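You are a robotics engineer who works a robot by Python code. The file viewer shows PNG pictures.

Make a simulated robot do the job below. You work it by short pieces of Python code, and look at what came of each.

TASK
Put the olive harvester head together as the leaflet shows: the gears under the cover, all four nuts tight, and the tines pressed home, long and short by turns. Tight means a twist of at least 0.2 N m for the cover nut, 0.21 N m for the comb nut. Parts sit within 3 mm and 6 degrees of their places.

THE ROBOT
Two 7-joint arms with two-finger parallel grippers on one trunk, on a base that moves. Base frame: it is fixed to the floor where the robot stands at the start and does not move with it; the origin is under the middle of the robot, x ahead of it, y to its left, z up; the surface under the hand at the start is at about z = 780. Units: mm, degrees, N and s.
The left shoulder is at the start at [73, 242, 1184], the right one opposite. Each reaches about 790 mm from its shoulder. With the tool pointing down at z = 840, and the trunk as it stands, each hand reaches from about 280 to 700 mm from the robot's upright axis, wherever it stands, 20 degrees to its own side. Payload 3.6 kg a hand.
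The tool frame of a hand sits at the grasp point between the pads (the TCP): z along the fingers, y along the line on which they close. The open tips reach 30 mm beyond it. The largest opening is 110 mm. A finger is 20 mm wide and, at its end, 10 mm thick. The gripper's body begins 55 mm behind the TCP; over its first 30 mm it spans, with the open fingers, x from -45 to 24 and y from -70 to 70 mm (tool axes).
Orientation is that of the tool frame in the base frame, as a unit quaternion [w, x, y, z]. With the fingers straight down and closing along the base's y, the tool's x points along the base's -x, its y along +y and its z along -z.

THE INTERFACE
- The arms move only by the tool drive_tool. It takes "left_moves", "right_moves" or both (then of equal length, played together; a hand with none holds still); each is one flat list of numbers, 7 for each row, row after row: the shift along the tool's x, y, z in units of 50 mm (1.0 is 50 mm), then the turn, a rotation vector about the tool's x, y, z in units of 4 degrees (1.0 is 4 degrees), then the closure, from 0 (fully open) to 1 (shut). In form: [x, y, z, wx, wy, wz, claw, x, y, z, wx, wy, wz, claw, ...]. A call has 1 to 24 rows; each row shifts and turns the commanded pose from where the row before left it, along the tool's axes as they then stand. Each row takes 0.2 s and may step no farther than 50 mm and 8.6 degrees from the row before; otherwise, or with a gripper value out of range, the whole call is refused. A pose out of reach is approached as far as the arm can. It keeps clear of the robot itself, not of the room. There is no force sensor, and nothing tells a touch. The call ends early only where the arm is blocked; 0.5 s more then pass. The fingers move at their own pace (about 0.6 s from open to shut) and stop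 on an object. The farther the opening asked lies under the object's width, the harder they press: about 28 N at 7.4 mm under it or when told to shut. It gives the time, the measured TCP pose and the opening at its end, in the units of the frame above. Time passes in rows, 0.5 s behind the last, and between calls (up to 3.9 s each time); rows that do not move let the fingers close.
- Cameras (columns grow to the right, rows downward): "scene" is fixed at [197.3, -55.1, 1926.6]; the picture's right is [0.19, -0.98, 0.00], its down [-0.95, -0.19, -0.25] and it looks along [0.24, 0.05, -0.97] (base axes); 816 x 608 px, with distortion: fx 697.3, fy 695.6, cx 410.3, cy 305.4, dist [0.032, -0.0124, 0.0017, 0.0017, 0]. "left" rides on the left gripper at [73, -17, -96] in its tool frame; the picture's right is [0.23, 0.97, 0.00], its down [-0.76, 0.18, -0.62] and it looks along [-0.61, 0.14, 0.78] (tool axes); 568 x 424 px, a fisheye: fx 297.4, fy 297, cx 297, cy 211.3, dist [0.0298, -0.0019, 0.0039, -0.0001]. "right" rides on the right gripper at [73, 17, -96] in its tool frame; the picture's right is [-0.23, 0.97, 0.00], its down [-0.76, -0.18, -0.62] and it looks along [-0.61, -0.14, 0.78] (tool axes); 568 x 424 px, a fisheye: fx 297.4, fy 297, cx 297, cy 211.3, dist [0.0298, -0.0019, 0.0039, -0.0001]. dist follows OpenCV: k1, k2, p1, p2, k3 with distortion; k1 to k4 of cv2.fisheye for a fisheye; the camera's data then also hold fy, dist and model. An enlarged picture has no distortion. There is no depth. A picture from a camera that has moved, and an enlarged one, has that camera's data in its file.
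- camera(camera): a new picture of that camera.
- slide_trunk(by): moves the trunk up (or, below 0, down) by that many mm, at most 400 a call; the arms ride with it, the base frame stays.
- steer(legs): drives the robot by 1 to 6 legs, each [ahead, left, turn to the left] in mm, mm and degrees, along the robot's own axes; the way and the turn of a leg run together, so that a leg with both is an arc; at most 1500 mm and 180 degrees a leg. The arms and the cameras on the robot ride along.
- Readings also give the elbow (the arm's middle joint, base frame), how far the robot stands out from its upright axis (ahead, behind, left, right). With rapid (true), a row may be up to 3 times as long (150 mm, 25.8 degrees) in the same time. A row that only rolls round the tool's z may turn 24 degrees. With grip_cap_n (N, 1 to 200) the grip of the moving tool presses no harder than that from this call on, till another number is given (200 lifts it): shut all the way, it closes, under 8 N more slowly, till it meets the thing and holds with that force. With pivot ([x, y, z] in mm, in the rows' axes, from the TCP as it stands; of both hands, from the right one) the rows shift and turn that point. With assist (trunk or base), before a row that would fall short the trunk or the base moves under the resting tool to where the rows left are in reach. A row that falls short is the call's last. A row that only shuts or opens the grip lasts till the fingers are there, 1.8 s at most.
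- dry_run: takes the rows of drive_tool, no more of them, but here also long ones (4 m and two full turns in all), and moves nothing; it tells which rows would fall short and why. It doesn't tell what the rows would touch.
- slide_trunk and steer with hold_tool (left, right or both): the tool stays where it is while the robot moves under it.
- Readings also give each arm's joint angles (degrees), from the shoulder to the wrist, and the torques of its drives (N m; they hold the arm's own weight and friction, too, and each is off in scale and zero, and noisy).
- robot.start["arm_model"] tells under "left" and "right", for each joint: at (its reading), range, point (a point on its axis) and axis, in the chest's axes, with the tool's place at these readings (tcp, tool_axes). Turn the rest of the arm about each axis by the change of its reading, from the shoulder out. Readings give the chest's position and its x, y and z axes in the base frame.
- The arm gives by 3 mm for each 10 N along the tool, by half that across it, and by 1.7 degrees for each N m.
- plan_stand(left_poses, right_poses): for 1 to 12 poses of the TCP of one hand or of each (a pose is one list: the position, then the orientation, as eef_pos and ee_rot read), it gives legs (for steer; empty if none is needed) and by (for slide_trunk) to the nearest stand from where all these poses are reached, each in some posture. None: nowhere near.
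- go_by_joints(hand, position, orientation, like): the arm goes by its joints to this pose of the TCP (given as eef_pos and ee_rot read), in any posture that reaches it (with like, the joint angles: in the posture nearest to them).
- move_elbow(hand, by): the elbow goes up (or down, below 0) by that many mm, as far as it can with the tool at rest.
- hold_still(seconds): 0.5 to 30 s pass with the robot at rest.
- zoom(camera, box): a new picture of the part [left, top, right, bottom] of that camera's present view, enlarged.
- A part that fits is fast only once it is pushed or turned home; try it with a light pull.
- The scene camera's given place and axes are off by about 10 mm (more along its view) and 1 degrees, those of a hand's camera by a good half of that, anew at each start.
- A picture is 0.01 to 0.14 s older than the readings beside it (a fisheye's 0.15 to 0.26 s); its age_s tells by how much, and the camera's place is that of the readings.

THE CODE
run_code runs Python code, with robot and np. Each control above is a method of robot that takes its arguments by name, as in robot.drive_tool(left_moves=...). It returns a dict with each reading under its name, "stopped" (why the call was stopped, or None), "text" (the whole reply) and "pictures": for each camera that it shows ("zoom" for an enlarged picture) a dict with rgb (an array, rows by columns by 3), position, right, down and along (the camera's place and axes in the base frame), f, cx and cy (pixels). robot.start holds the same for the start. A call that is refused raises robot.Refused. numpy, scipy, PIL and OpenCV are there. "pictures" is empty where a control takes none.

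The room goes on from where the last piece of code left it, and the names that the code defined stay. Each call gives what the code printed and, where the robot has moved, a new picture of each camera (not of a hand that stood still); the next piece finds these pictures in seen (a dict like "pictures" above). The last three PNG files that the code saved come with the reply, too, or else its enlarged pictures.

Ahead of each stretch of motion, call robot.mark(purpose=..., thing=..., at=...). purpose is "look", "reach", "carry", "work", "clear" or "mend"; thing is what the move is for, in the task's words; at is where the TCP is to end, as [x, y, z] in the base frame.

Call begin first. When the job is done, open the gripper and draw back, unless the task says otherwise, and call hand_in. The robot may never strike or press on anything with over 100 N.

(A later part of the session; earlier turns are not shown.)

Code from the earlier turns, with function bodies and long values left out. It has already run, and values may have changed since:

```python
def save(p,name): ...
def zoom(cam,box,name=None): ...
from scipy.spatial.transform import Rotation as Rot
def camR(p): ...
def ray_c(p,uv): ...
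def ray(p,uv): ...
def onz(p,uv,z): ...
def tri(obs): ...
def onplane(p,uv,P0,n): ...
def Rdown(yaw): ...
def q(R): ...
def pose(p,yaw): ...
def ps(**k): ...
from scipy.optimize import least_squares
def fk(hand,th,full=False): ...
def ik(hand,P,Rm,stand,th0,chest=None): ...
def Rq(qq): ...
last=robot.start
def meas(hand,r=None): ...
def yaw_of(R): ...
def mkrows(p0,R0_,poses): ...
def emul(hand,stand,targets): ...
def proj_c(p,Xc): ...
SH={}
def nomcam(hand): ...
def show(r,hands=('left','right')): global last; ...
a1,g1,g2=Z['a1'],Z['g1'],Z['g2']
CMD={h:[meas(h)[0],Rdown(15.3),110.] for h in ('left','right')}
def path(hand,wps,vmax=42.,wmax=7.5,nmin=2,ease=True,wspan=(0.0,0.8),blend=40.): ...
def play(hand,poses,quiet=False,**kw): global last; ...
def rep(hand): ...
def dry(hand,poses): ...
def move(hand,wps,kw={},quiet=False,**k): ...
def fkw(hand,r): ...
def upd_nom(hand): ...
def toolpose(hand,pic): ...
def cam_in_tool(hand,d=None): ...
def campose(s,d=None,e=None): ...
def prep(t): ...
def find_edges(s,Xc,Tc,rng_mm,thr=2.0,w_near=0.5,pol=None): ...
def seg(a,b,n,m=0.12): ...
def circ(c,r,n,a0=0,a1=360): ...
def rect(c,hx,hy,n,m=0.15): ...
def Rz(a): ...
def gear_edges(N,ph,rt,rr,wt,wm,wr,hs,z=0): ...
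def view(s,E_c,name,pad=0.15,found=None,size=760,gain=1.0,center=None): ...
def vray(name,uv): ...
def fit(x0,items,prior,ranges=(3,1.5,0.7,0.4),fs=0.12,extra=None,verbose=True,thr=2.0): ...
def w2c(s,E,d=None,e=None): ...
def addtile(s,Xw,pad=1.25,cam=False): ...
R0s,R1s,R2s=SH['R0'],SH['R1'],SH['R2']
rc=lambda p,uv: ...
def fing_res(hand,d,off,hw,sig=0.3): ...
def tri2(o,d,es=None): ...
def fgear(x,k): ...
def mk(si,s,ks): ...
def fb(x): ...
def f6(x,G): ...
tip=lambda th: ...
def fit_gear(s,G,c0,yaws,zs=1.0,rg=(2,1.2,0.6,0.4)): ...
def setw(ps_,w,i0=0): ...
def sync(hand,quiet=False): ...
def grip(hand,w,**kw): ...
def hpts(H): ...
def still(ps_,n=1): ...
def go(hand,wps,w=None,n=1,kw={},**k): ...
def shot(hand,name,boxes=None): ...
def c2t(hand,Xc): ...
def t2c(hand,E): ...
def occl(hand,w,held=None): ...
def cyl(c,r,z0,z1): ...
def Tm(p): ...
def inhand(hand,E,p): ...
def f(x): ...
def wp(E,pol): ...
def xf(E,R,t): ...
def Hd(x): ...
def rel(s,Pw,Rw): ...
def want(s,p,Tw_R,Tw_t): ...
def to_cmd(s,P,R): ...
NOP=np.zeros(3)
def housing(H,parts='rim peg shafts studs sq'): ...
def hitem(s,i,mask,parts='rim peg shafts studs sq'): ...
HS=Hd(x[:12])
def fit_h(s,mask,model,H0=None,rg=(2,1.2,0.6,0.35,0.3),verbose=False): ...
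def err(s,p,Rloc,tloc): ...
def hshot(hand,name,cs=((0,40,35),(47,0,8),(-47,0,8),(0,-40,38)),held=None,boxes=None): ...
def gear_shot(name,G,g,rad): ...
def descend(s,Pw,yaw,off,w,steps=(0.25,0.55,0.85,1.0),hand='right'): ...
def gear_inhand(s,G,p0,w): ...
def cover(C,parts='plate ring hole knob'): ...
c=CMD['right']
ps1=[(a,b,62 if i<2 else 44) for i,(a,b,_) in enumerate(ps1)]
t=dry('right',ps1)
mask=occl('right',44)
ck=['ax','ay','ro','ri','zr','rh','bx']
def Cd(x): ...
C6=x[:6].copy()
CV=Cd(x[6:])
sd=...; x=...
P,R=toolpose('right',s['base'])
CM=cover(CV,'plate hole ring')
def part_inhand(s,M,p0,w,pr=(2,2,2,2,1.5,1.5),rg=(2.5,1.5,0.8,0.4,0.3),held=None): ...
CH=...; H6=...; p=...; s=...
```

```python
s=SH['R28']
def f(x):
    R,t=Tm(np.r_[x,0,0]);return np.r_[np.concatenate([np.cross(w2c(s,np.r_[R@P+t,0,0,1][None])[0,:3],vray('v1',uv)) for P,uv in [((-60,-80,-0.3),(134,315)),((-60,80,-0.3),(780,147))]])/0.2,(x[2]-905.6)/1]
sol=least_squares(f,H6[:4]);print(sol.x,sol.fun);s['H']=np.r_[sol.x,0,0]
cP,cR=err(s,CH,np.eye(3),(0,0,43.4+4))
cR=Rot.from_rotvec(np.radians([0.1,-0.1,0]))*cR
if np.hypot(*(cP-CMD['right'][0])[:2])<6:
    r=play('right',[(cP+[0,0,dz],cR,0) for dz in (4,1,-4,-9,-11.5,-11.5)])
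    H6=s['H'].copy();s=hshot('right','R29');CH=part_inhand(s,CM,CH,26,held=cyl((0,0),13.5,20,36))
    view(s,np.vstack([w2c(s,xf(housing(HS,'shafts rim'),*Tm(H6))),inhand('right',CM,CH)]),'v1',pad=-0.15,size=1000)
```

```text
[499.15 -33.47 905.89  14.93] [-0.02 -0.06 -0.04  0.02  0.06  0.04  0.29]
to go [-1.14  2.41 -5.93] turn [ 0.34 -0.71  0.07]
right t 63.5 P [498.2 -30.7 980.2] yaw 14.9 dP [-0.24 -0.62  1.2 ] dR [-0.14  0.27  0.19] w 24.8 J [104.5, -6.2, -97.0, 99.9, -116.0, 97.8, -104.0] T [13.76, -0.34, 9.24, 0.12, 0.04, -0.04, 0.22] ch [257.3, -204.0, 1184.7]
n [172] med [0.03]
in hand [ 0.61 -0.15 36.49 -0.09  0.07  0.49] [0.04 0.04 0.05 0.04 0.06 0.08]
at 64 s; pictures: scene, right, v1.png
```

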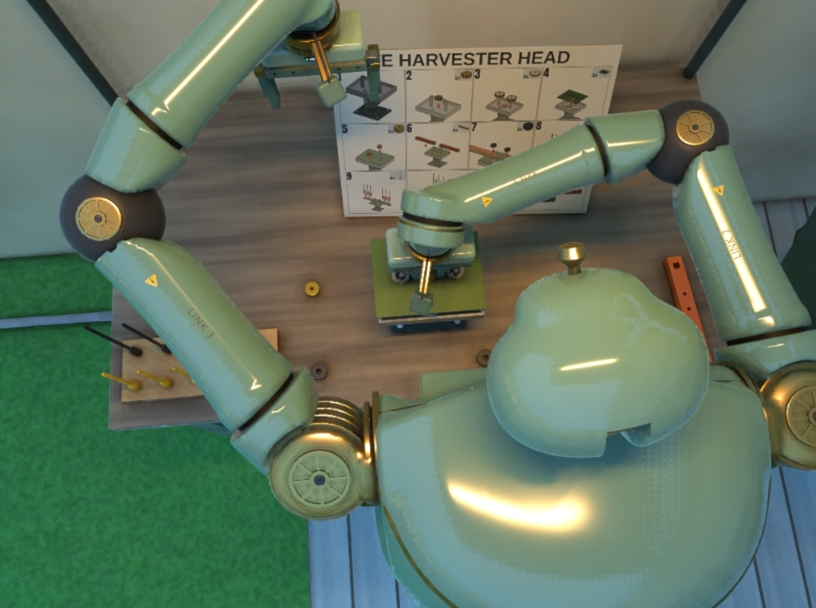

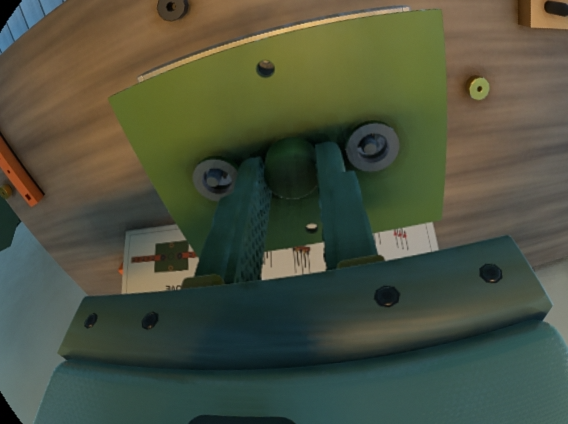

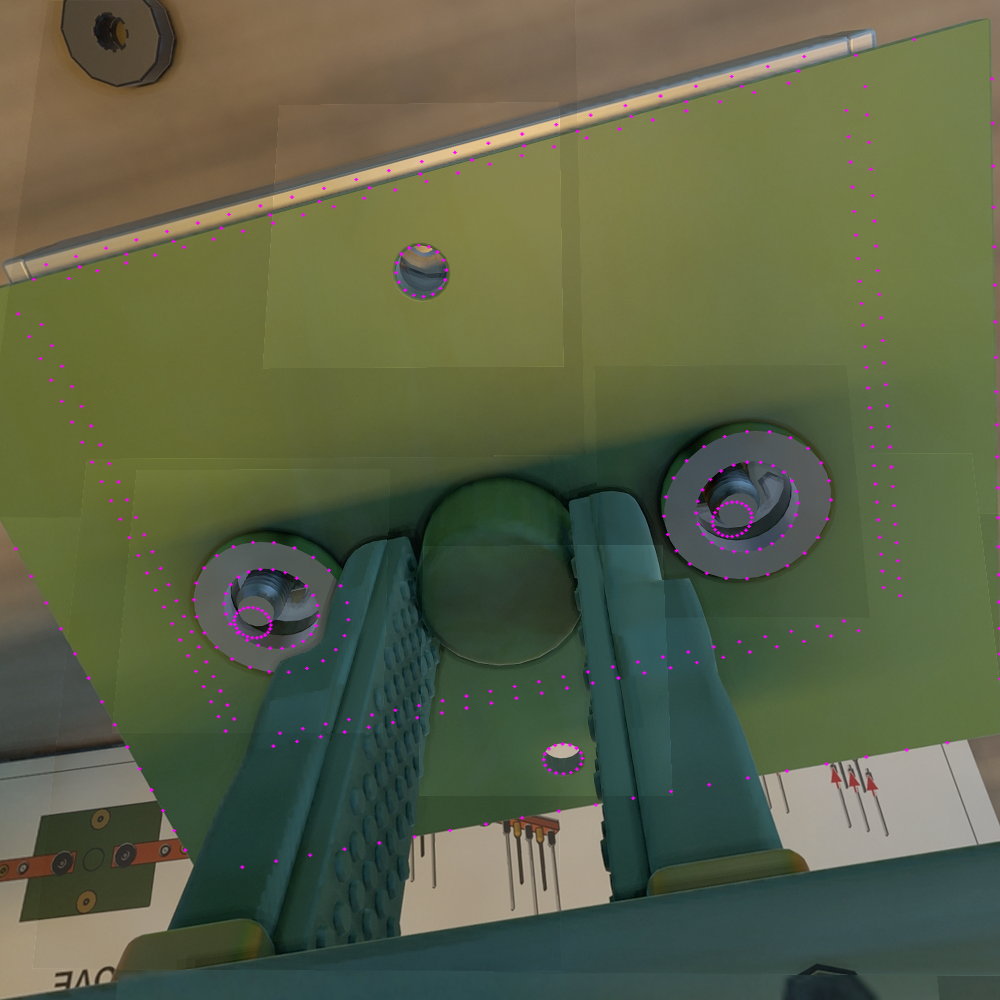

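```python
def pnp_h(s,name,pts,H0,zs=1.0,tilt=0.2):
    def f(x):
        R,t=Tm(x);return np.r_[np.concatenate([np.cross(w2c(s,np.r_[R@np.array(P,float)+t,0,0,1][None])[0,:3],vray(name,uv)) for P,uv in pts])/0.15,(x[2]-H0[2])/zs,x[4:]/tilt]
    sol=least_squares(f,H0);print('pnp',sol.x,np.abs(sol.fun).max());s['H']=sol.x;return sol.x
s=SH['R29']
H6=pnp_h(s,'v1',[((-60,-80,-0.3),(3,262)),((-60,80,-0.3),(875,29)),((0,-40,43.4),(257,611)),((0,40,43.4),(735,514))],H6)
cP,cR=err(s,CH,np.eye(3),(0,0,14.9+4))
d=cP-CMD['right'][0];n=5
if np.hypot(*d[:2])<4:
    r=play('right',[(cP+[0,0,dz],cR,0) for dz in (-d[2]-0.5,-d[2]-3,10,5,1.5,1.5)])
    s=hshot('right','R30');CH=part_inhand(s,CM,CH,26,held=cyl((0,0),13.5,20,36))
    view(s,np.vstack([w2c(s,xf(housing(HS,'shafts studs'),*Tm(H6))),inhand('right',cover(CV,'hole'),CH),inhand('right',circ((0,0,0),72,4,45,405),CH)]),'v1_',pad=0.15,size=1000)
```

```text
pnp [497.74 -32.57 905.24  14.46   0.3    0.29] 1.585052749237453
to go [  0.05  -1.84 -18.65] turn [-0.07  0.36 -0.48]
right t 64.8 P [497.7 -31.2 962.3] yaw 14.4 dP [-0.79  0.72  0.45] dR [-0.2   0.01  0.09] w 24.8 J [102.7, -6.3, -98.7, 100.0, -117.3, 96.3, -102.5] T [13.14, -0.53, 9.48, 0.08, 0.07, -0.08, 0.18] ch [257.4, -204.0, 1184.7]
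n [166] med [0.03]
in hand [ 0.61 -0.15 36.5  -0.1   0.08  0.48] [0.04 0.04 0.06 0.04 0.06 0.08]
Traceback (most recent call last):
  File "code55", line 13, in <module>
    view(s,np.vstack([w2c(s,xf(housing(HS,'shafts studs'),*Tm(H6))),inhand('right',cover(CV,'hole'),CH),inhand('right',circ((0,0,0),72,4,45,405),CH)]),'v1_',pad=0.15,size=1000)
           ~~~~~~~~~^^^^^^^^^^^^^^^^^^^^^^^^^^^^^^^^^^^^^^^^^^^^^^^^^^^^^^^^^^^^^^^^^^^^^^^^^^^^^^^^^^^^^^^^^^^^^^^^^^^^^^^^^^^^^^^^^^^^^^^^^^^^^^^^^^
ValueError: all the input array dimensions except for the concatenation axis must match exactly, but along dimension 1, the array at index 0 has size 9 and the array at index 2 has size 6
at 65 s; pictures: scene, right, 453_zoom.png, 454_zoom.png, 455_zoom.png
```

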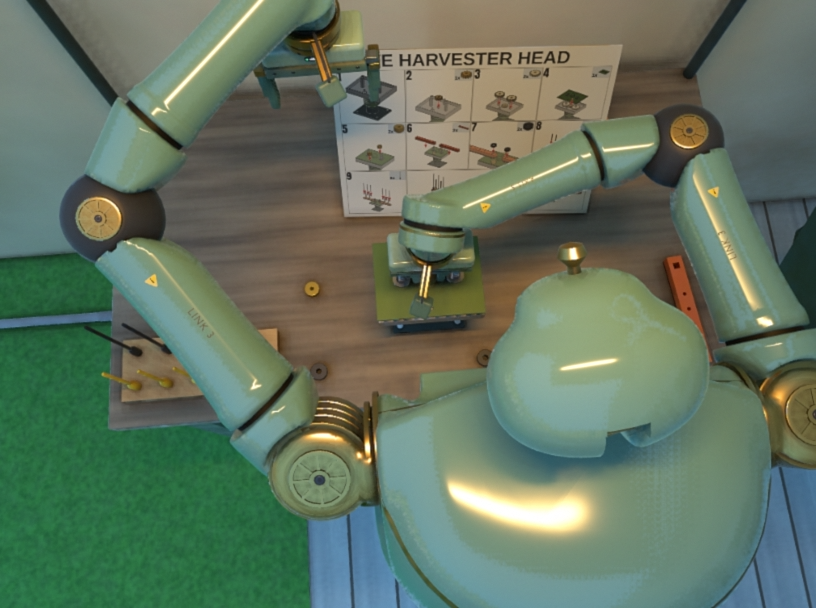

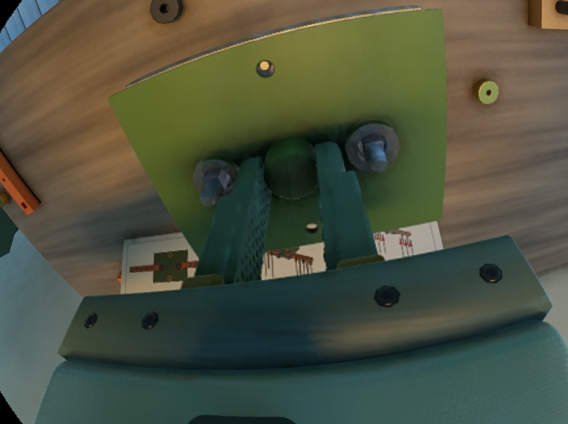

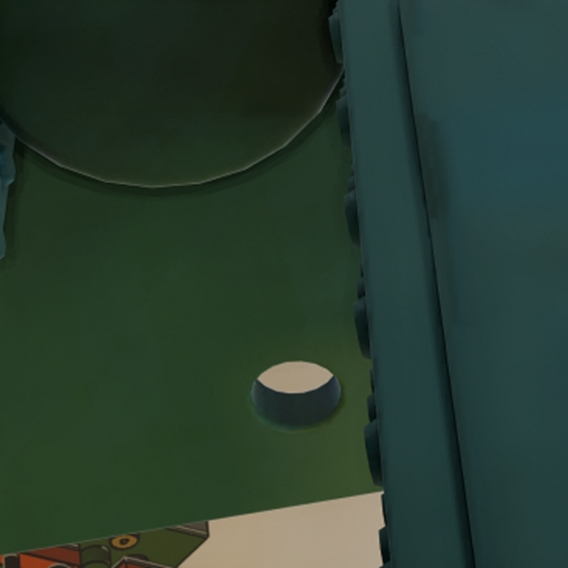

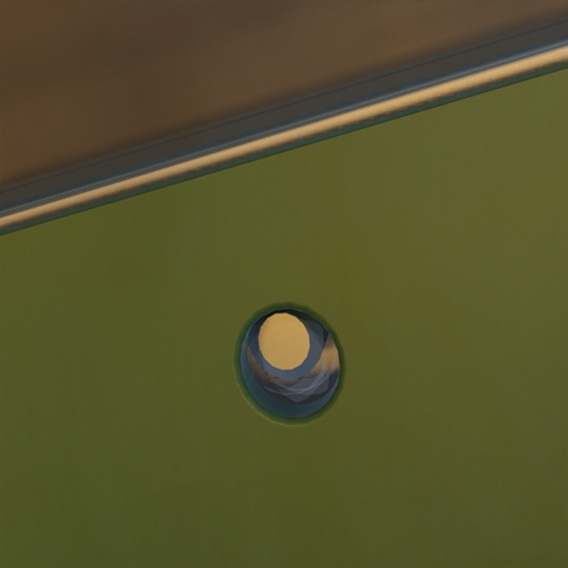

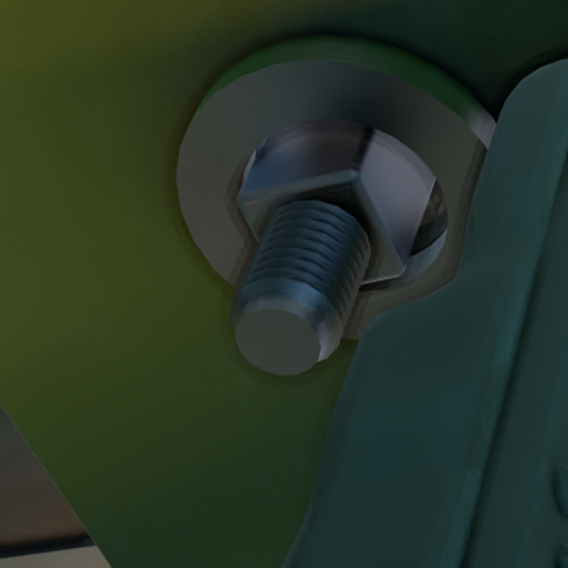

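```python
s=SH['R30']
def pnp_r(s,pts,H0,zs=1.0,tilt=0.2):
    def f(x):
        R,t=Tm(x);return np.r_[np.concatenate([np.cross(w2c(s,np.r_[R@np.array(P,float)+t,0,0,1][None])[0,:3],r_) for P,r_ in pts])/0.15,(x[2]-H0[2])/zs,x[4:]/tilt]
    sol=least_squares(f,H0);print('pnp',sol.x,np.abs(sol.fun).max());s['H']=sol.x;return sol.x
H6=pnp_r(s,[((-47.2,0,14.9),rc(s['tiles'][-2],(284,341))),((0,-40,43.4),rc(s['tiles'][-1],(278,341))),((0,40,43.4),rc(s['base'],(377,160)))],H6)
M=np.vstack([housing(HS,'shafts'),wp(circ((-47.2,0,14.9),2,20),NOP)])
H6=fit_h(s,occl('right',25),M,rg=(0.6,0.4,0.3));cP,cR=err(s,CH,np.eye(3),(0,0,14.9+4))
d=cP-CMD['right'][0];cR=CMD['right'][1]
if np.hypot(*d[:2])<2:
    r=play('right',[(cP+[0,0,dz],cR,0) for dz in (1.0,-1,-3.5,-3.5)])
    s=hshot('right','R31');CH=part_inhand(s,CM,CH,26,held=cyl((0,0),13.5,20,36))
    H6=fit_h(s,occl('right',25),M,rg=(1.5,1,0.6,0.4,0.3));cP,cR=err(s,CH,np.eye(3),(0,0,4))
    view(s,w2c(s,xf(housing(HS,'shafts studs'),*Tm(H6))),'v1',pad=0.15,size=800)
```

```text
pnp [498.82 -33.45 901.73  15.51  -0.3   -0.61] 5.804283604838124
housing [499.05 -33.54 901.69  15.38  -0.3   -0.74] sd [0.17 0.19 0.24] inl 25 / 38
to go [-0.46 -1.06 -4.69] turn [-0.56 -0.66  0.94]
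right t 65.7 P [497.8 -33.1 954.7] yaw 14.4 dP [-0.23 -0.12  1.04] dR [-0.08  0.03  0.09] w 24.8 J [101.9, -6.3, -99.5, 100.1, -118.0, 95.5, -101.9] T [14.07, -0.98, 9.21, 0.45, 0.12, -0.03, 0.16] ch [257.4, -204.0, 1184.7]
n [163] med [0.03]
in hand [ 0.62 -0.15 36.5  -0.1   0.09  0.58] [0.04 0.04 0.06 0.04 0.07 0.08]
housing [498.65 -32.71 903.78  14.32  -0.28  -0.71] sd [0.13 0.17 0.19] inl 36 / 52
to go [ 0.67 -0.17 -9.05] turn [-0.66 -0.76 -0.19]
at 66 s; pictures: scene, right, v1.png
```

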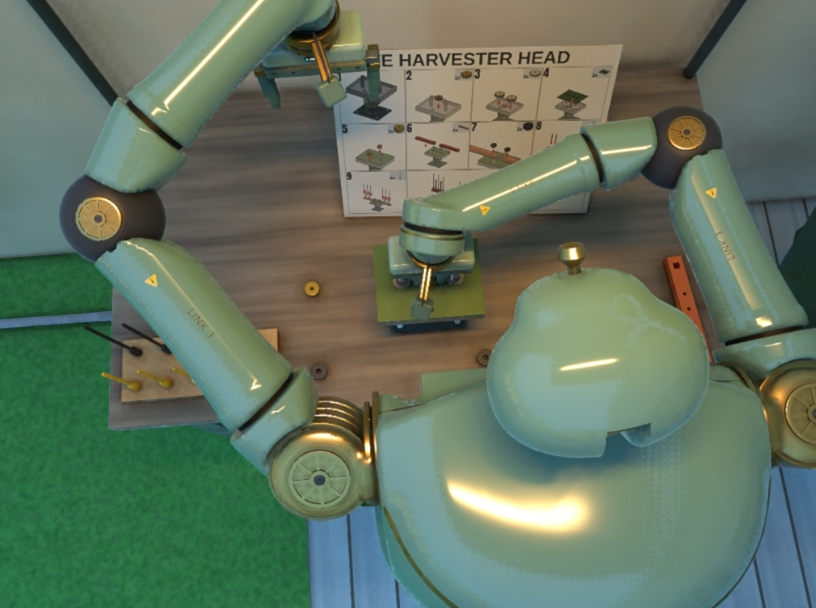

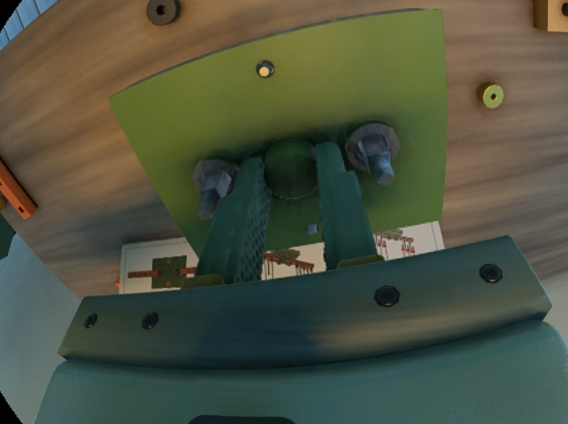

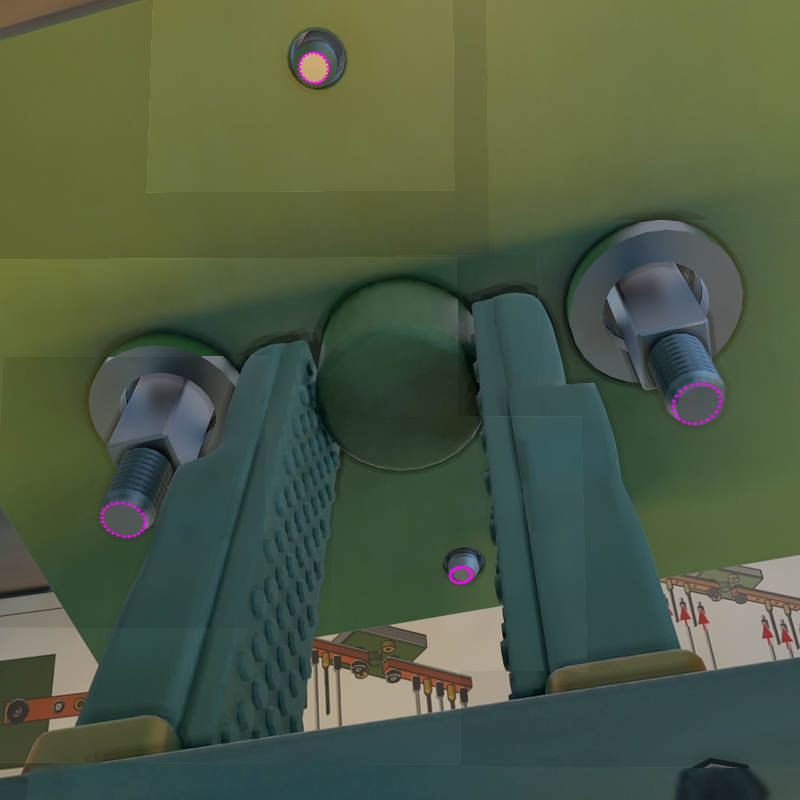

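```python
cR=CMD['right'][1];p=cP+[-0.3,0,0]
r=play('right',[(p+[0,0,dz],cR,0) for dz in (5,1.5,-1.5,-1.5)])
s=hshot('right','R32');CH=part_inhand(s,CM,CH,26,held=cyl((0,0),13.5,20,36))
M=housing(HS,'shafts studs');H6=fit_h(s,occl('right',25),M,rg=(1.5,1,0.6,0.4,0.3));cP,cR=err(s,CH,np.eye(3),(0,0,4))
def onz_s(s,r_,z):
    R_,t_=campose(s);d=R_@r_;return t_+d*(z-t_[2])/d[2]
b=lambda n,uv:(SH[n],rc(SH[n]['base'],uv))
NR=tri2([b('R2',(51,163)),b('R26',(56,259)),b('R1',(141,71))],None)[0];print('brass R',NR)
NL=tri2([b('R0',(476,86)),b('R28',(477,85.5)),b('R31',(493,96)),b('L0',(260,35))][:3],None)[0];print('brass L',NL,onz_s(SH['R31'],rc(SH['R31']['base'],(493,96)),789.5))
KR=tri2([b('R0',(296,75)),b('R31',(160.5,10)),b('R28',(183,8)),b('R7',(204,158))],None)[0];print('black R',KR)
KL=onz_s(R0s,rc(R0s['base'],(451,8)),789.5);print('black L',KL)
addtile(s,circ(NL,14,6));view(s,w2c(s,circ(NL,11,12)),'v1',pad=0.8,size=500)
view(SH['R26'],w2c(SH['R26'],circ(NR,11,12)),'v2',pad=0.8,size=500)
view(s,w2c(s,circ(KR,13,12)),'v3',pad=0.8,size=500)
```

```text
right t 66.6 P [498.4 -33.1 948.5] yaw 14.5 dP [0.   0.05 5.39] dR [-0.07 -0.09  0.2 ] w 24.8 J [101.4, -6.3, -100.1, 99.8, -118.3, 94.9, -101.9] T [9.33, -1.81, 4.41, 0.17, 0.32, -0.33, 0.15] ch [256.9, -204.6, 1185.0]
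n [159] med [0.03]
in hand [ 0.64 -0.16 36.48 -0.07 -0.03  0.72] [0.04 0.04 0.06 0.04 0.07 0.08]
housing [498.71 -33.18 904.49  13.74  -0.41  -0.76] sd [0.14 0.1  0.18] inl 30 / 42
to go [-0.39  1.69 -4.72] turn [-0.58 -0.71 -0.72]
brass R [ 625.19 -506.17  791.79]
brass L [482.96 158.92 796.12] [484.32 163.63 789.5 ]
black R [ 418.72 -143.53  790.52]
black L [348.33 122.15 789.5 ]
at 67 s; pictures: scene, right, v1.png, v2.png, v3.png
```

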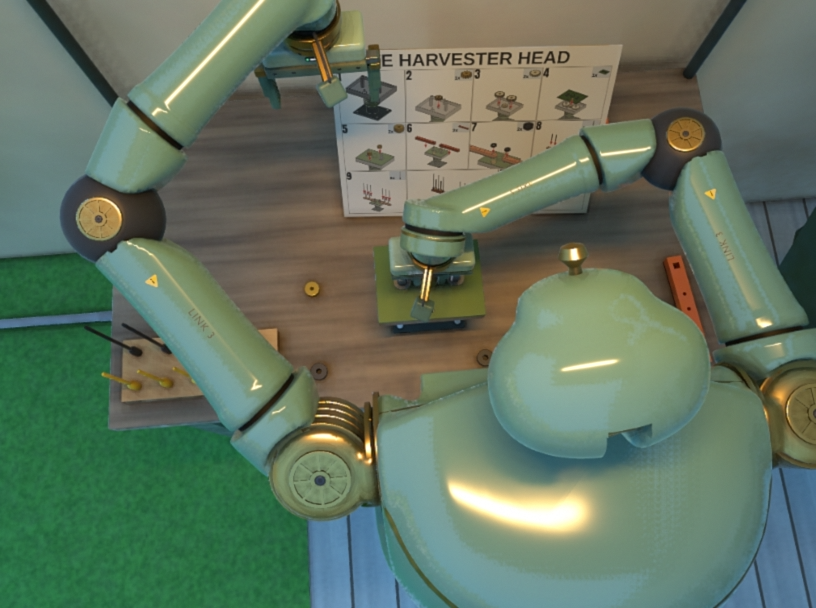

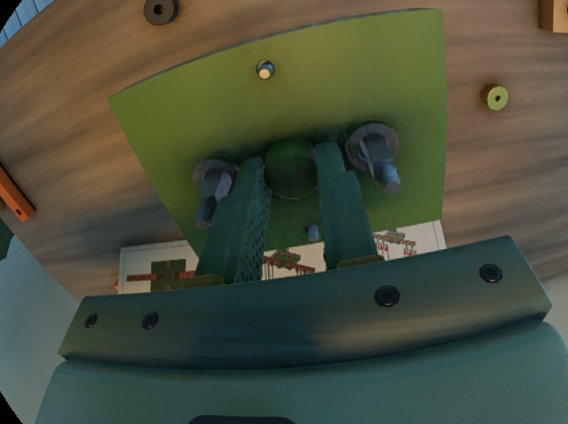

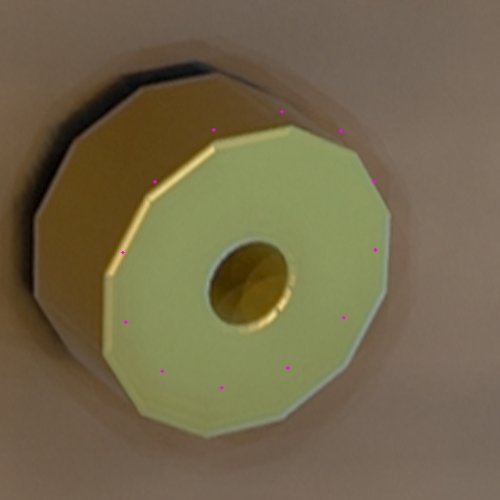

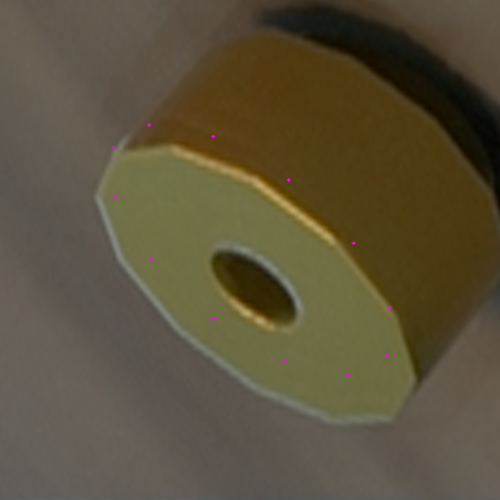

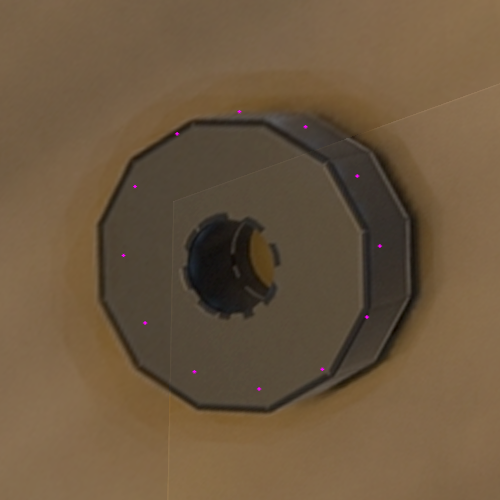

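```python
s=SH['R32']
view(s,w2c(s,xf(housing(HS,'shafts studs'),*Tm(H6))),'v1',pad=0.3,size=1000)
zoom('scene',[365,270,495,345],'h4')
s12=SH['R12f'];view(s12,w2c(s12,xf(circ((-47.2,0,0),14,8),*Tm(C6))),'v2_',pad=0.5,size=700)
```

```text
at 67 s; pictures: v1.png, h4.png, v2_.png
```

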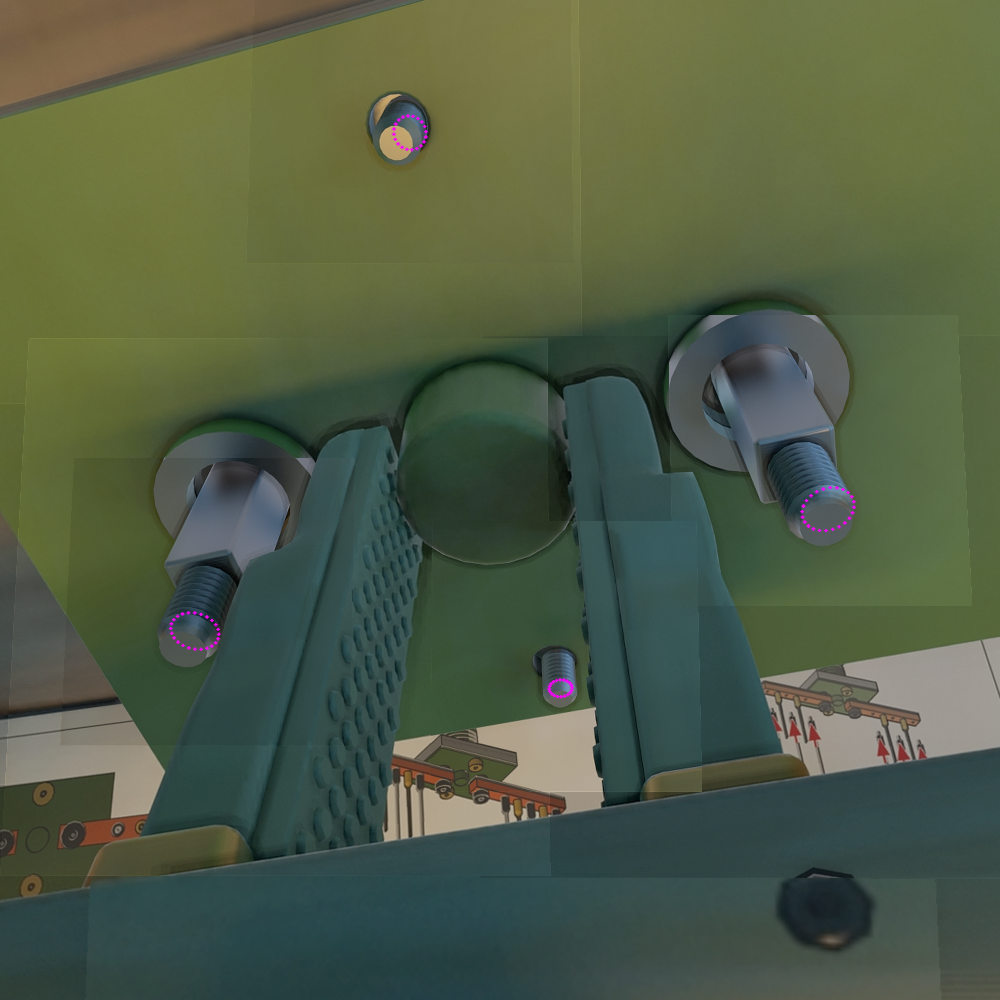

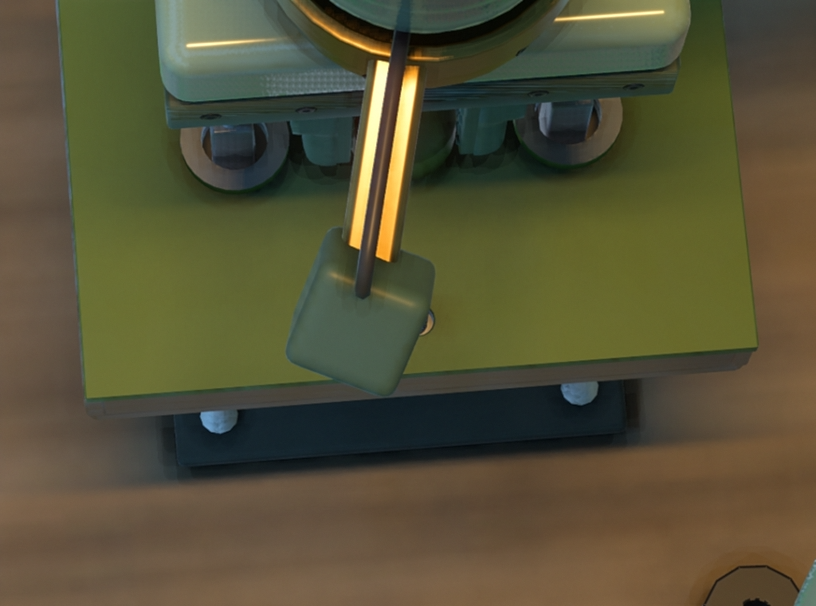

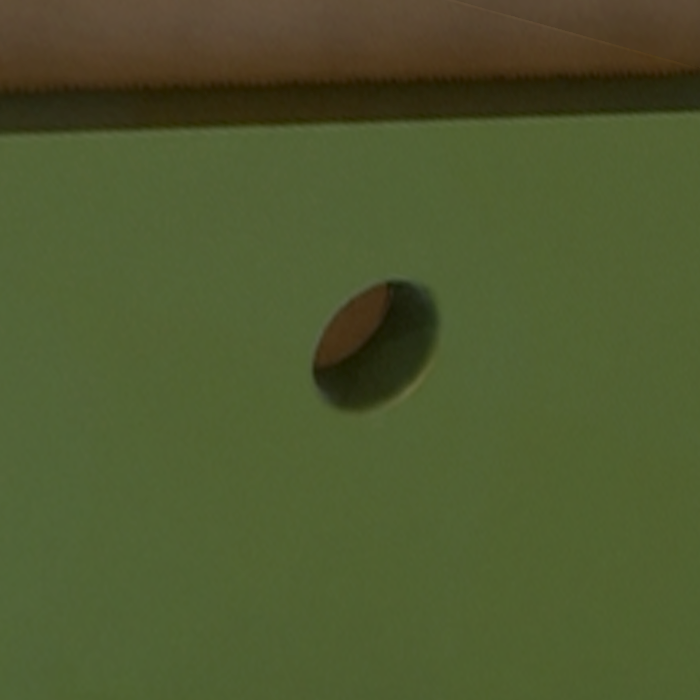

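```python
s=SH['R32']
H6=pnp_h(s,'v1',[((-47.2,0,14.9),(396,143)),((47.2,0,14.9),(560,698)),((0,-40,43.4),(184,648)),((0,40,43.4),(822,524))],np.array([499,-33,905.6,14.6,0,0]),zs=3,tilt=0.5)
H6=fit_h(s,occl('right',25),M,rg=(0.4,0.3));cP,cR=err(s,CH,np.eye(3),(0,0,4))
R_,t_=campose(s12);Rc_,tc_=Tm(C6);nrm=Rc_[:,0]
for uv in [(350,122),(350,80)]:
    d=R_@vray('v2_',uv);print(t_+d*((tc_-nrm*60-t_)@nrm)/(d@nrm))
view(s,w2c(s,xf(M,*Tm(H6))),'v1',pad=0.15,size=700)
```

```text
pnp [499.14 -33.82 906.78  14.58   0.32  -0.3 ] 0.6427995956908674
housing [498.9  -33.8  907.27  14.55   0.2   -0.24] sd [0.09 0.06 0.1 ] inl 70 / 77
to go [ 0.18  0.64 -1.94] turn [ 0.04 -0.19  0.1 ]
[ 829.33 -330.52  783.  ]
[ 832.17 -329.66  778.41]
at 67 s; pictures: v1.png
```

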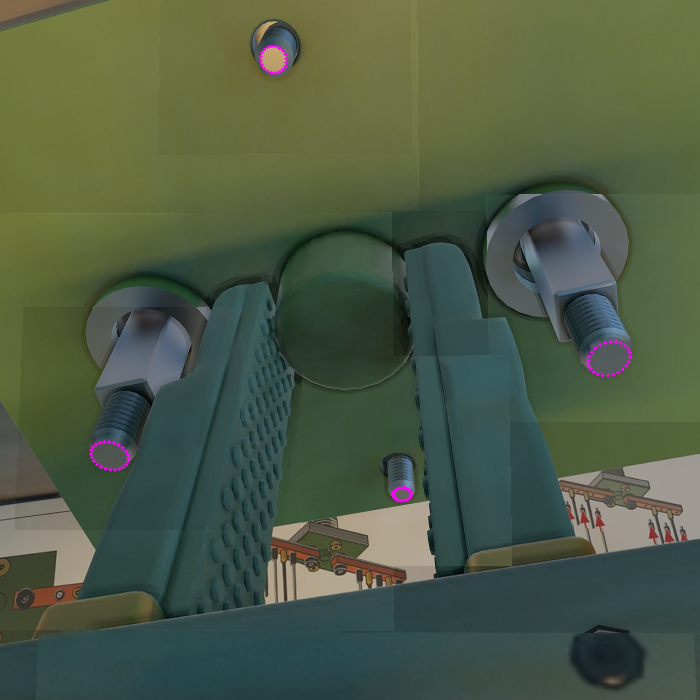

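```python
def polygon(N,R,z=0,n=3,ph=0):
    a=np.radians(ph+180/N+360/N*np.arange(N+1));r_=R/np.cos(np.pi/N);C=np.c_[r_*np.cos(a),r_*np.sin(a),np.full(N+1,z)]
    return np.vstack([seg(C[i],C[i+1],n,0.25) for i in range(N)])
def nut(Rf,rb,n=3): return wp(np.vstack([polygon(12,Rf,0,n),circ((0,0,0),rb,18)]),NOP)
s26=SH['R26'];best=[]
for y in (0,10,20):
    x,sd,obs=fit(np.r_[NR,y],[(s26,lambda x:w2c(s26,xf(nut(12,3.4),Rz(x[3]),x[:3])))],[2,2,1,10],ranges=(2,1.2,0.7));print(x)
robot.mark(purpose='clear',thing='cover',at=list(CMD['right'][0]+[0,0,60]))
c=CMD['right'];p=c[0]+[0,0,4]
r=play('right',[(p,c[1],33)]*2+[(p+[0,0,dz],c[1],33) for dz in (7,22)],quiet=True)
robot.mark(purpose='reach',thing='cover nut',at=[625,-506,813])
yw=(x[3]+5)%30-5-0;print(yw)
ps1=path('right',[(p+[0,0,62],None,None),((560,-260,990),10,None),((620,-470,910),yw,None),((625.5,-506,842),yw,None)],blend=60,vmax=42)
ps1=[(a,b,33 if i<2 else 44) for i,(a,b,_) in enumerate(ps1)];t=dry('right',ps1);print(t)
if 'every' in t:
    r=play('right',still(ps1));s=shot('right','R33');addtile(s,circ(NR,14,6))
    view(s,w2c(s,xf(nut(12,3.4),Rz(yw),NR)),'v1',pad=0.6,size=700)
```

```text
n [54] med [0.17]
[ 625.22 -508.2   792.89    1.12]
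n [54] med [0.13]
[ 625.2  -508.24  792.89   12.75]
n [54] med [0.13]
[ 625.2  -508.25  792.88   18.23]
18.233301654900725
every row is in reach
right t 71.4 P [ 626.4 -508.1  843.9] yaw 18.3 dP [ 0.9 -2.1  1.9] dR [-0.04  0.23  0.07] w 43.7 J [99.0, 83.8, -122.3, 124.0, -130.2, 75.7, -159.8] T [7.69, -0.33, 7.09, 2.15, 0.11, 0.09, 0.18] ch [254.4, -205.0, 1185.2]
at 71 s; pictures: scene, right, v1.png
```

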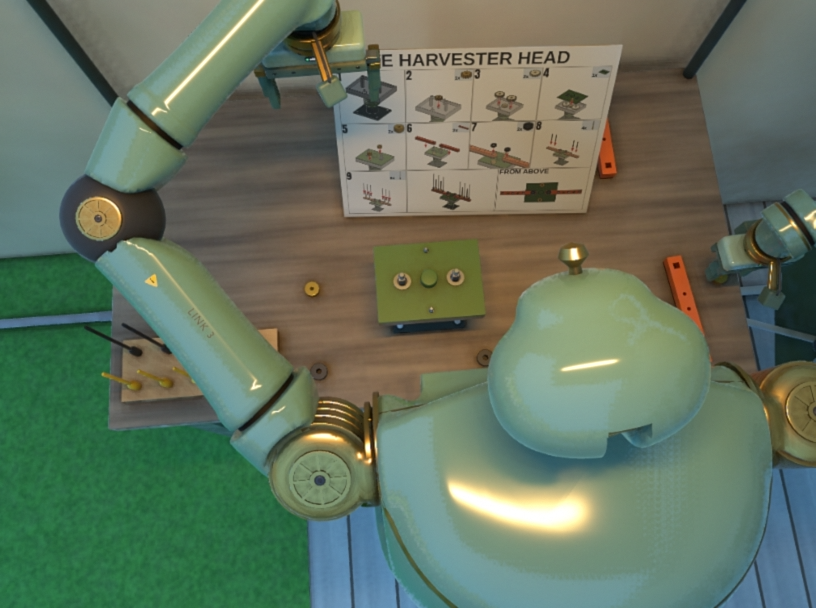

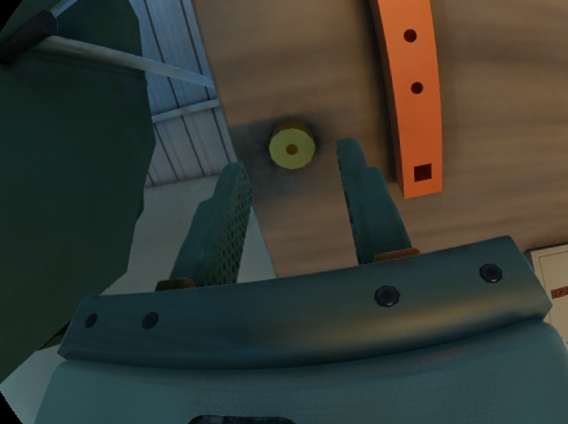

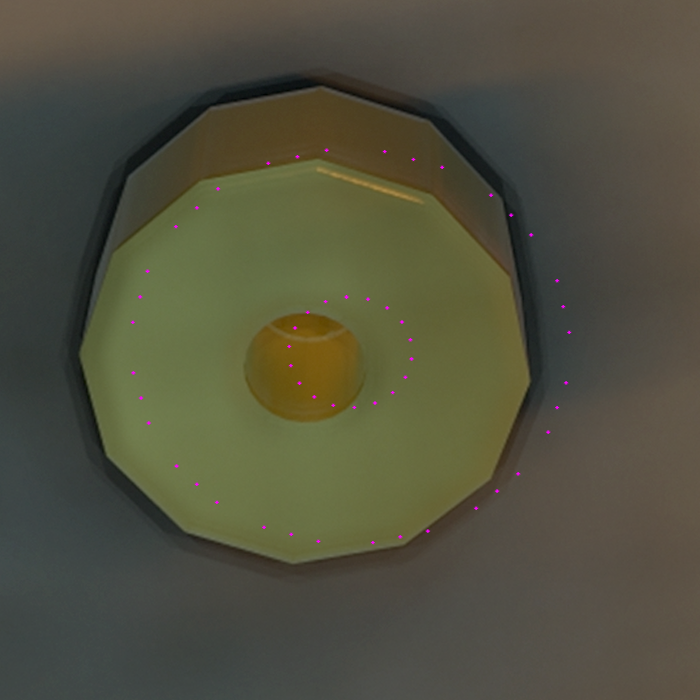

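```python
s=SH['R33'];c0=onz_s(s,vray('v1',(305,367)),792.5);print(c0)
def fit_nut(s,M,c0,zs=1.0,yaws=(0,10,20),rg=(1.5,0.8,0.5,0.3),mask=None):
    best=None
    for y in yaws:
        it=(s,lambda x:w2c(s,xf(M,Rz(x[3]),x[:3])))+((mask,) if mask else ())
        x,sd,obs=fit(np.r_[c0,y],[it],[2,2,zs,15],ranges=rg,verbose=False)
        X=it[1](x);I,Mm,N,D,Zc=obs[0];rr=np.abs(((X[I,:2]/X[I,2:3]-Mm)*N).sum(1)*Zc);sc=(rr<0.1).sum()
        if best is None or sc>best[0]: best=(sc,x,sd,len(X))
    print('nut',best[0],'/',best[3],best[1],best[2]);return best[1]
x=fit_nut(s,nut(12.5,3.4),c0,zs=3)
def fn(x): return xf(nut(x[4],x[5]),Rz(x[3]),x[:3])
its=[(ss,(lambda ss,i:lambda x:w2c(ss,fn(x),None,x[6+6*i:12+6*i]))(ss,i)) for i,ss in enumerate([s,SH['R26'],SH['R2'],SH['R1']])]
xx,sd,_=fit(np.r_[x,12.5,3.4,np.zeros(24)],its,[3,3,5,5,1,0.5]+[0.15,0.15,0.15,0.8,0.8,0.8]*4,ranges=(2,1.2,0.7,0.5));print(xx[:6],sd[:6],xx[6:].reshape(4,6))
# heights of the lower edge of the body, from the near corner
R_,t_=campose(s);top=onz_s(s,vray('v1',(317,159)),x[2]);d=R_@vray('v1',(322,86));nrm=np.r_[(top-t_)[:2],0];print(top,t_+d*((top-t_)@nrm)/(d@nrm))
R_,t_=campose(SH['R26']);view(SH['R26'],w2c(SH['R26'],fn(xx),None,xx[12:18]),'v2',pad=1.2,size=600)
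view(s,w2c(s,xf(nut(12.5,3.4),Rz(x[3]),x[:3])),'v1',pad=0.3,size=500);NRp=x.copy()
```

```text
[ 625.95 -508.6   792.5 ]
nut 49 / 54 [ 628.59 -508.53  787.26  -13.96] [0.23 0.05 0.46 1.61]
n [54, 20, 22, 54] med [0.01 0.17 0.09 0.17]
[ 628.43 -508.94  787.37  -14.28   12.42    3.43] [0.55 0.63 0.79 1.46 0.07 0.05] [[-0.02  0.   -0.    0.11 -0.38 -0.42]
 [-0.02  0.06 -0.03 -0.25  0.08  0.33]
 [-0.04  0.02 -0.03 -0.27 -0.24  0.19]
 [ 0.14 -0.1   0.07  0.42  0.58 -0.09]]
[ 615.71 -508.78  787.26] [ 615.71 -508.66  775.95]
at 71 s; pictures: v2.png, v1.png
```

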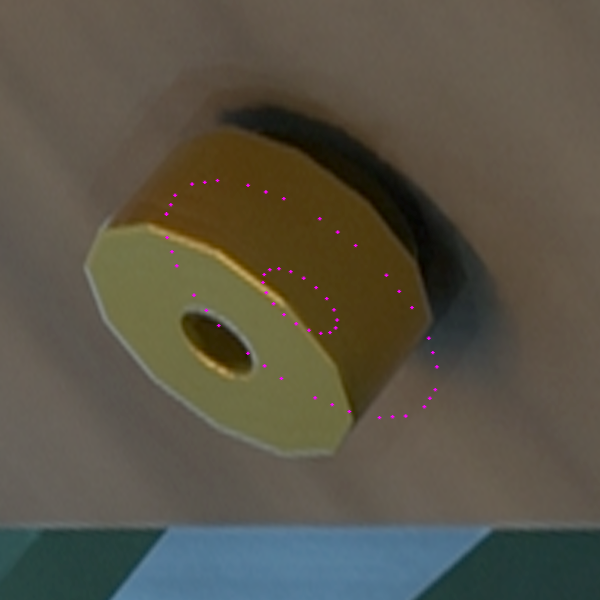

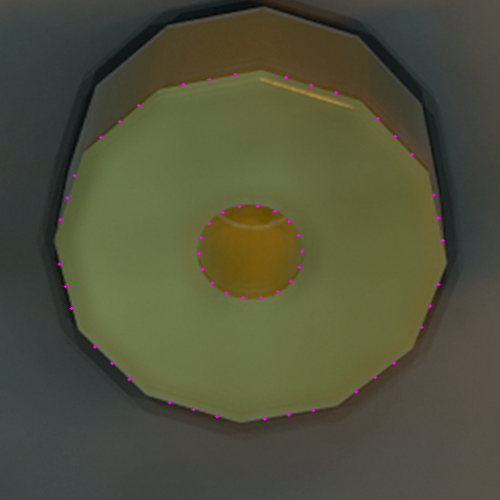

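```python
X,_=tri2([(s,vray('v1',(250,252))),(SH['R26'],vray('v2',(218,345))),b('R2',(51,163))],None);print(X)
x=fit_nut(s,nut(12.0,3.27),X,zs=3,yaws=(16,))
xx,sd,_=fit(np.r_[x,12.0,3.27,np.zeros(24)],its,[3,3,5,5,1,0.5]+[0.15,0.15,0.15,0.8,0.8,0.8]*4,ranges=(2,1.2,0.7,0.5));print(xx[:6],sd[:6],xx[6:].reshape(4,6))
view(SH['R26'],w2c(SH['R26'],fn(xx),None,xx[12:18]),'v3',pad=1.2,size=500);NRp=x.copy()
R_,t_=campose(SH['R26'],None,xx[12:18]);cN=xx[:3];nrm=np.r_[(cN-t_)[:2],0];nrm/=np.linalg.norm(nrm)
for uv,rr in [((255,270),12.2),((335,185),12.2),((345,172),9)]:
    d=R_@vray('v2',uv);print(t_+d*((cN-nrm*rr-t_)@nrm)/(d@nrm))
P,R=toolpose('right',s['base']);print(R.T@(x[:3]-P))
```

```text
[ 625.66 -507.81  791.18]
nut 50 / 54 [ 625.73 -508.62  793.04   15.85] [0.22 0.05 0.44 1.6 ]
n [54, 54, 49, 54] med [0.03 0.08 0.12 0.1 ]
[ 626.1  -508.18  792.23   15.82   12.07    3.3 ] [0.54 0.62 0.75 1.43 0.06 0.05] [[ 0.01 -0.01 -0.   -0.03  0.42 -0.02]
 [ 0.05 -0.09  0.04  0.34 -0.09 -0.48]
 [-0.13  0.02 -0.04 -0.29 -0.32  0.57]
 [ 0.    0.01 -0.01 -0.05 -0.04 -0.05]]
[ 634.65 -499.4   791.71]
[ 635.03 -499.85  781.86]
[ 632.57 -501.89  778.64]
[-0.26 -0.79 50.56]
at 71 s; pictures: v3.png
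```

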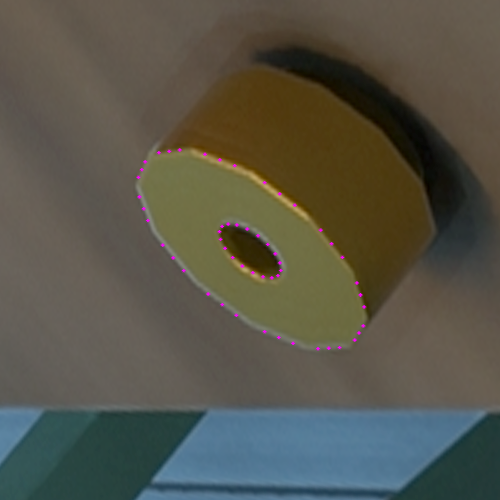

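```python
BN=nut(12.07,3.3);x=fit_nut(s,BN,x[:3],zs=3,yaws=(16,))
H6=np.array([498.9,-33.0,905.8,14.55,0,0]);Rh,th=Tm(H6)
for sg in (1,-1):
    tg=th+Rh@[sg*47.2,0,45]
    ps_=[(np.array([600,-400,1000.]),Rdown(16),0),(tg+[0,0,50],Rdown(70),0),(tg,Rdown(70),0)]+[(tg,Rdown(y),0) for y in np.arange(50,-260,-20)]
    print(sg,dry('right',ps_))
r=play('right',descend(s,x[:3],x[3],(0,0,20.5),44,steps=(0.2,0.45,0.7,0.9,1.0)))
r=grip('right',0)
s=shot('right','R34',[[200,80,380,260]]);addtile(s,t2c('right',circ((0,0,20.5),14,8)),cam=True)
NH=part_inhand(s,BN,[0,0,20.5,0,0,0],24,pr=(2,2,2,5,1,1))
view(s,inhand('right',BN,NH),'v1',pad=0.8,size=500)
```

```text
nut 50 / 54 [ 626.12 -508.61  792.25   15.85] [0.22 0.05 0.44 1.6 ]
1 every row is in reach
-1 right hand would fall short: row 5, 6, 7, 8, 9, 10, 11, 12, 13, 14, 15, 16, 17, 18, 19 (row 5: the arm would meet the robot's body; short by 0.0 mm and 21.0 degrees; another posture of the arm reaches the last pose; with assist the robot looks for a place from which the rows are in reach)
right t 72.8 P [ 626.5 -506.2  812.2] yaw 15.7 dP [0.18 0.46 1.05] dR [0.01 0.07 0.08] w 43.7 J [94.1, 80.5, -123.4, 120.9, -131.6, 68.9, -152.3] T [7.49, -0.57, 6.99, 1.8, 0.14, 0.0, 0.18] ch [254.3, -205.0, 1185.2]
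right t 73.6 P [ 626.4 -506.3  811.9] yaw 15.7 dP [0.08 0.36 0.75] dR [0.01 0.07 0.08] w 21.9 J [94.1, 80.5, -123.4, 120.9, -131.6, 68.8, -152.3] T [8.43, -0.03, 7.39, 1.57, 0.13, 0.03, 0.18] ch [254.4, -205.1, 1185.2]
n [43] med [0.02]
in hand [-0.07 -0.21 17.3   1.33 -0.02 -0.26] [0.46 0.15 0.76 1.97 0.67 0.76]
at 74 s; pictures: scene, right, v1.png
```

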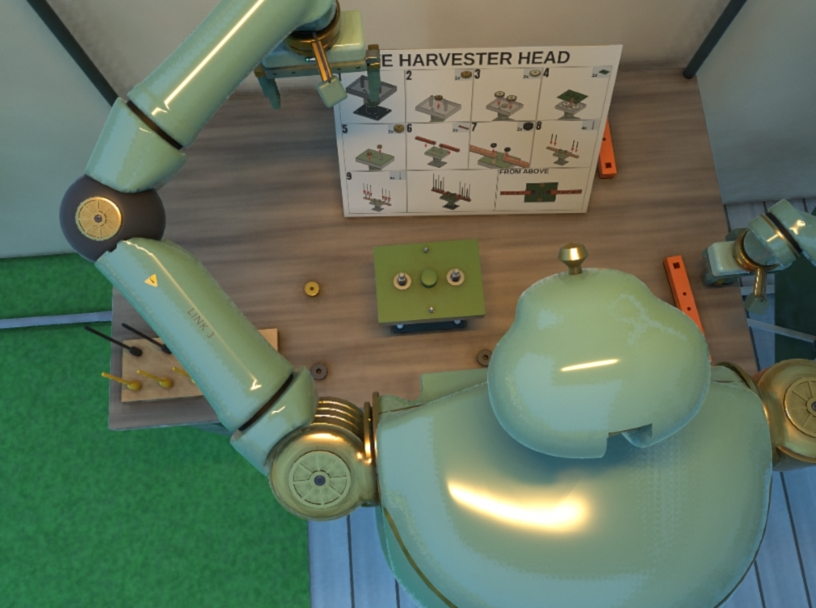

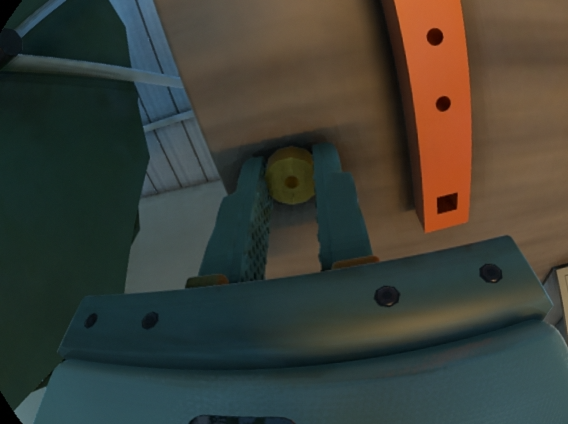

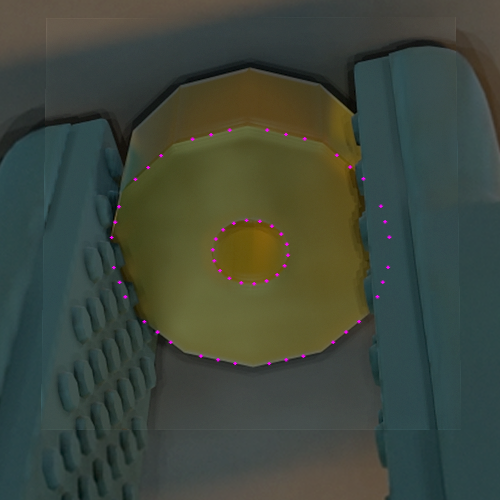

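```python
s34=SH['R34'];s33=SH['R33'];s34['tiles']+=shot('right','R34f')['tiles']
view(s34,inhand('right',BN,NH),'v1_',pad=0.45,size=800,gain=1.5)
view(s33,w2c(s33,xf(BN,Rz(15.85),np.array([626.12,-508.61,792.25]))),'v2_',pad=0.45,size=800,gain=1.5)
# comb model: x along the comb from the square hole, z=0 on its top
def comb(B,parts='top sq holes'):
    E=[]
    if 'top' in parts:
        E+=[seg((-B['e'],-B['hw'],0),(B['L'],-B['hw'],0),40,0.02),seg((B['L'],-B['hw'],0),(B['L'],B['hw'],0),8),seg((B['L'],B['hw'],0),(-B['e'],B['hw'],0),40,0.02),seg((-B['e'],B['hw'],0),(-B['e'],-B['hw'],0),8)]
    if 'sq' in parts: E+=[rect((0,0,0),B['hs']/2,B['hs']/2,7)]
    if 'holes' in parts: E+=[circ((B['h0']+B['dh']*k,0,0),B['rh'],16) for k in range(5)]
    return wp(np.vstack(E),NOP)
Pq=np.array([onz_s(s33,rc(s33['base'],uv),797.5) for uv in [(422.5,171.5),(417,88),(410,36),(404,198),(441,191)]]);print(Pq,np.linalg.norm(Pq-Pq[0],axis=1))
Pq2=np.array([onz_s(R1s,rc(g2,uv),797.5) for uv in [(410,174),(440,262),(454,304),(467,343.5),(480,381),(376,148),(433,138),(478,437)]]);print(Pq2,np.linalg.norm(Pq2-Pq2[0],axis=1))
```

```text
[[ 629.23 -433.35  797.5 ]
 [ 582.51 -450.29  797.5 ]
 [ 558.02 -459.43  797.5 ]
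 [ 648.67 -439.31  797.5 ]
 [ 641.12 -416.29  797.5 ]] [ 0.   49.69 75.83 20.34 20.8 ]
[[ 794.11 -302.61  797.5 ]
 [ 842.9  -289.8   797.5 ]
 [ 868.26 -283.31  797.5 ]
 [ 893.46 -276.95  797.5 ]
 [ 918.7  -270.22  797.5 ]
 [ 781.04 -317.85  797.5 ]
 [ 775.18 -291.11  797.5 ]
 [ 959.39 -271.6   797.5 ]] [  0.    50.45  76.62 102.61 128.73  20.07  22.14 168.17]
at 74 s; pictures: v1_.png, v2_.png
```

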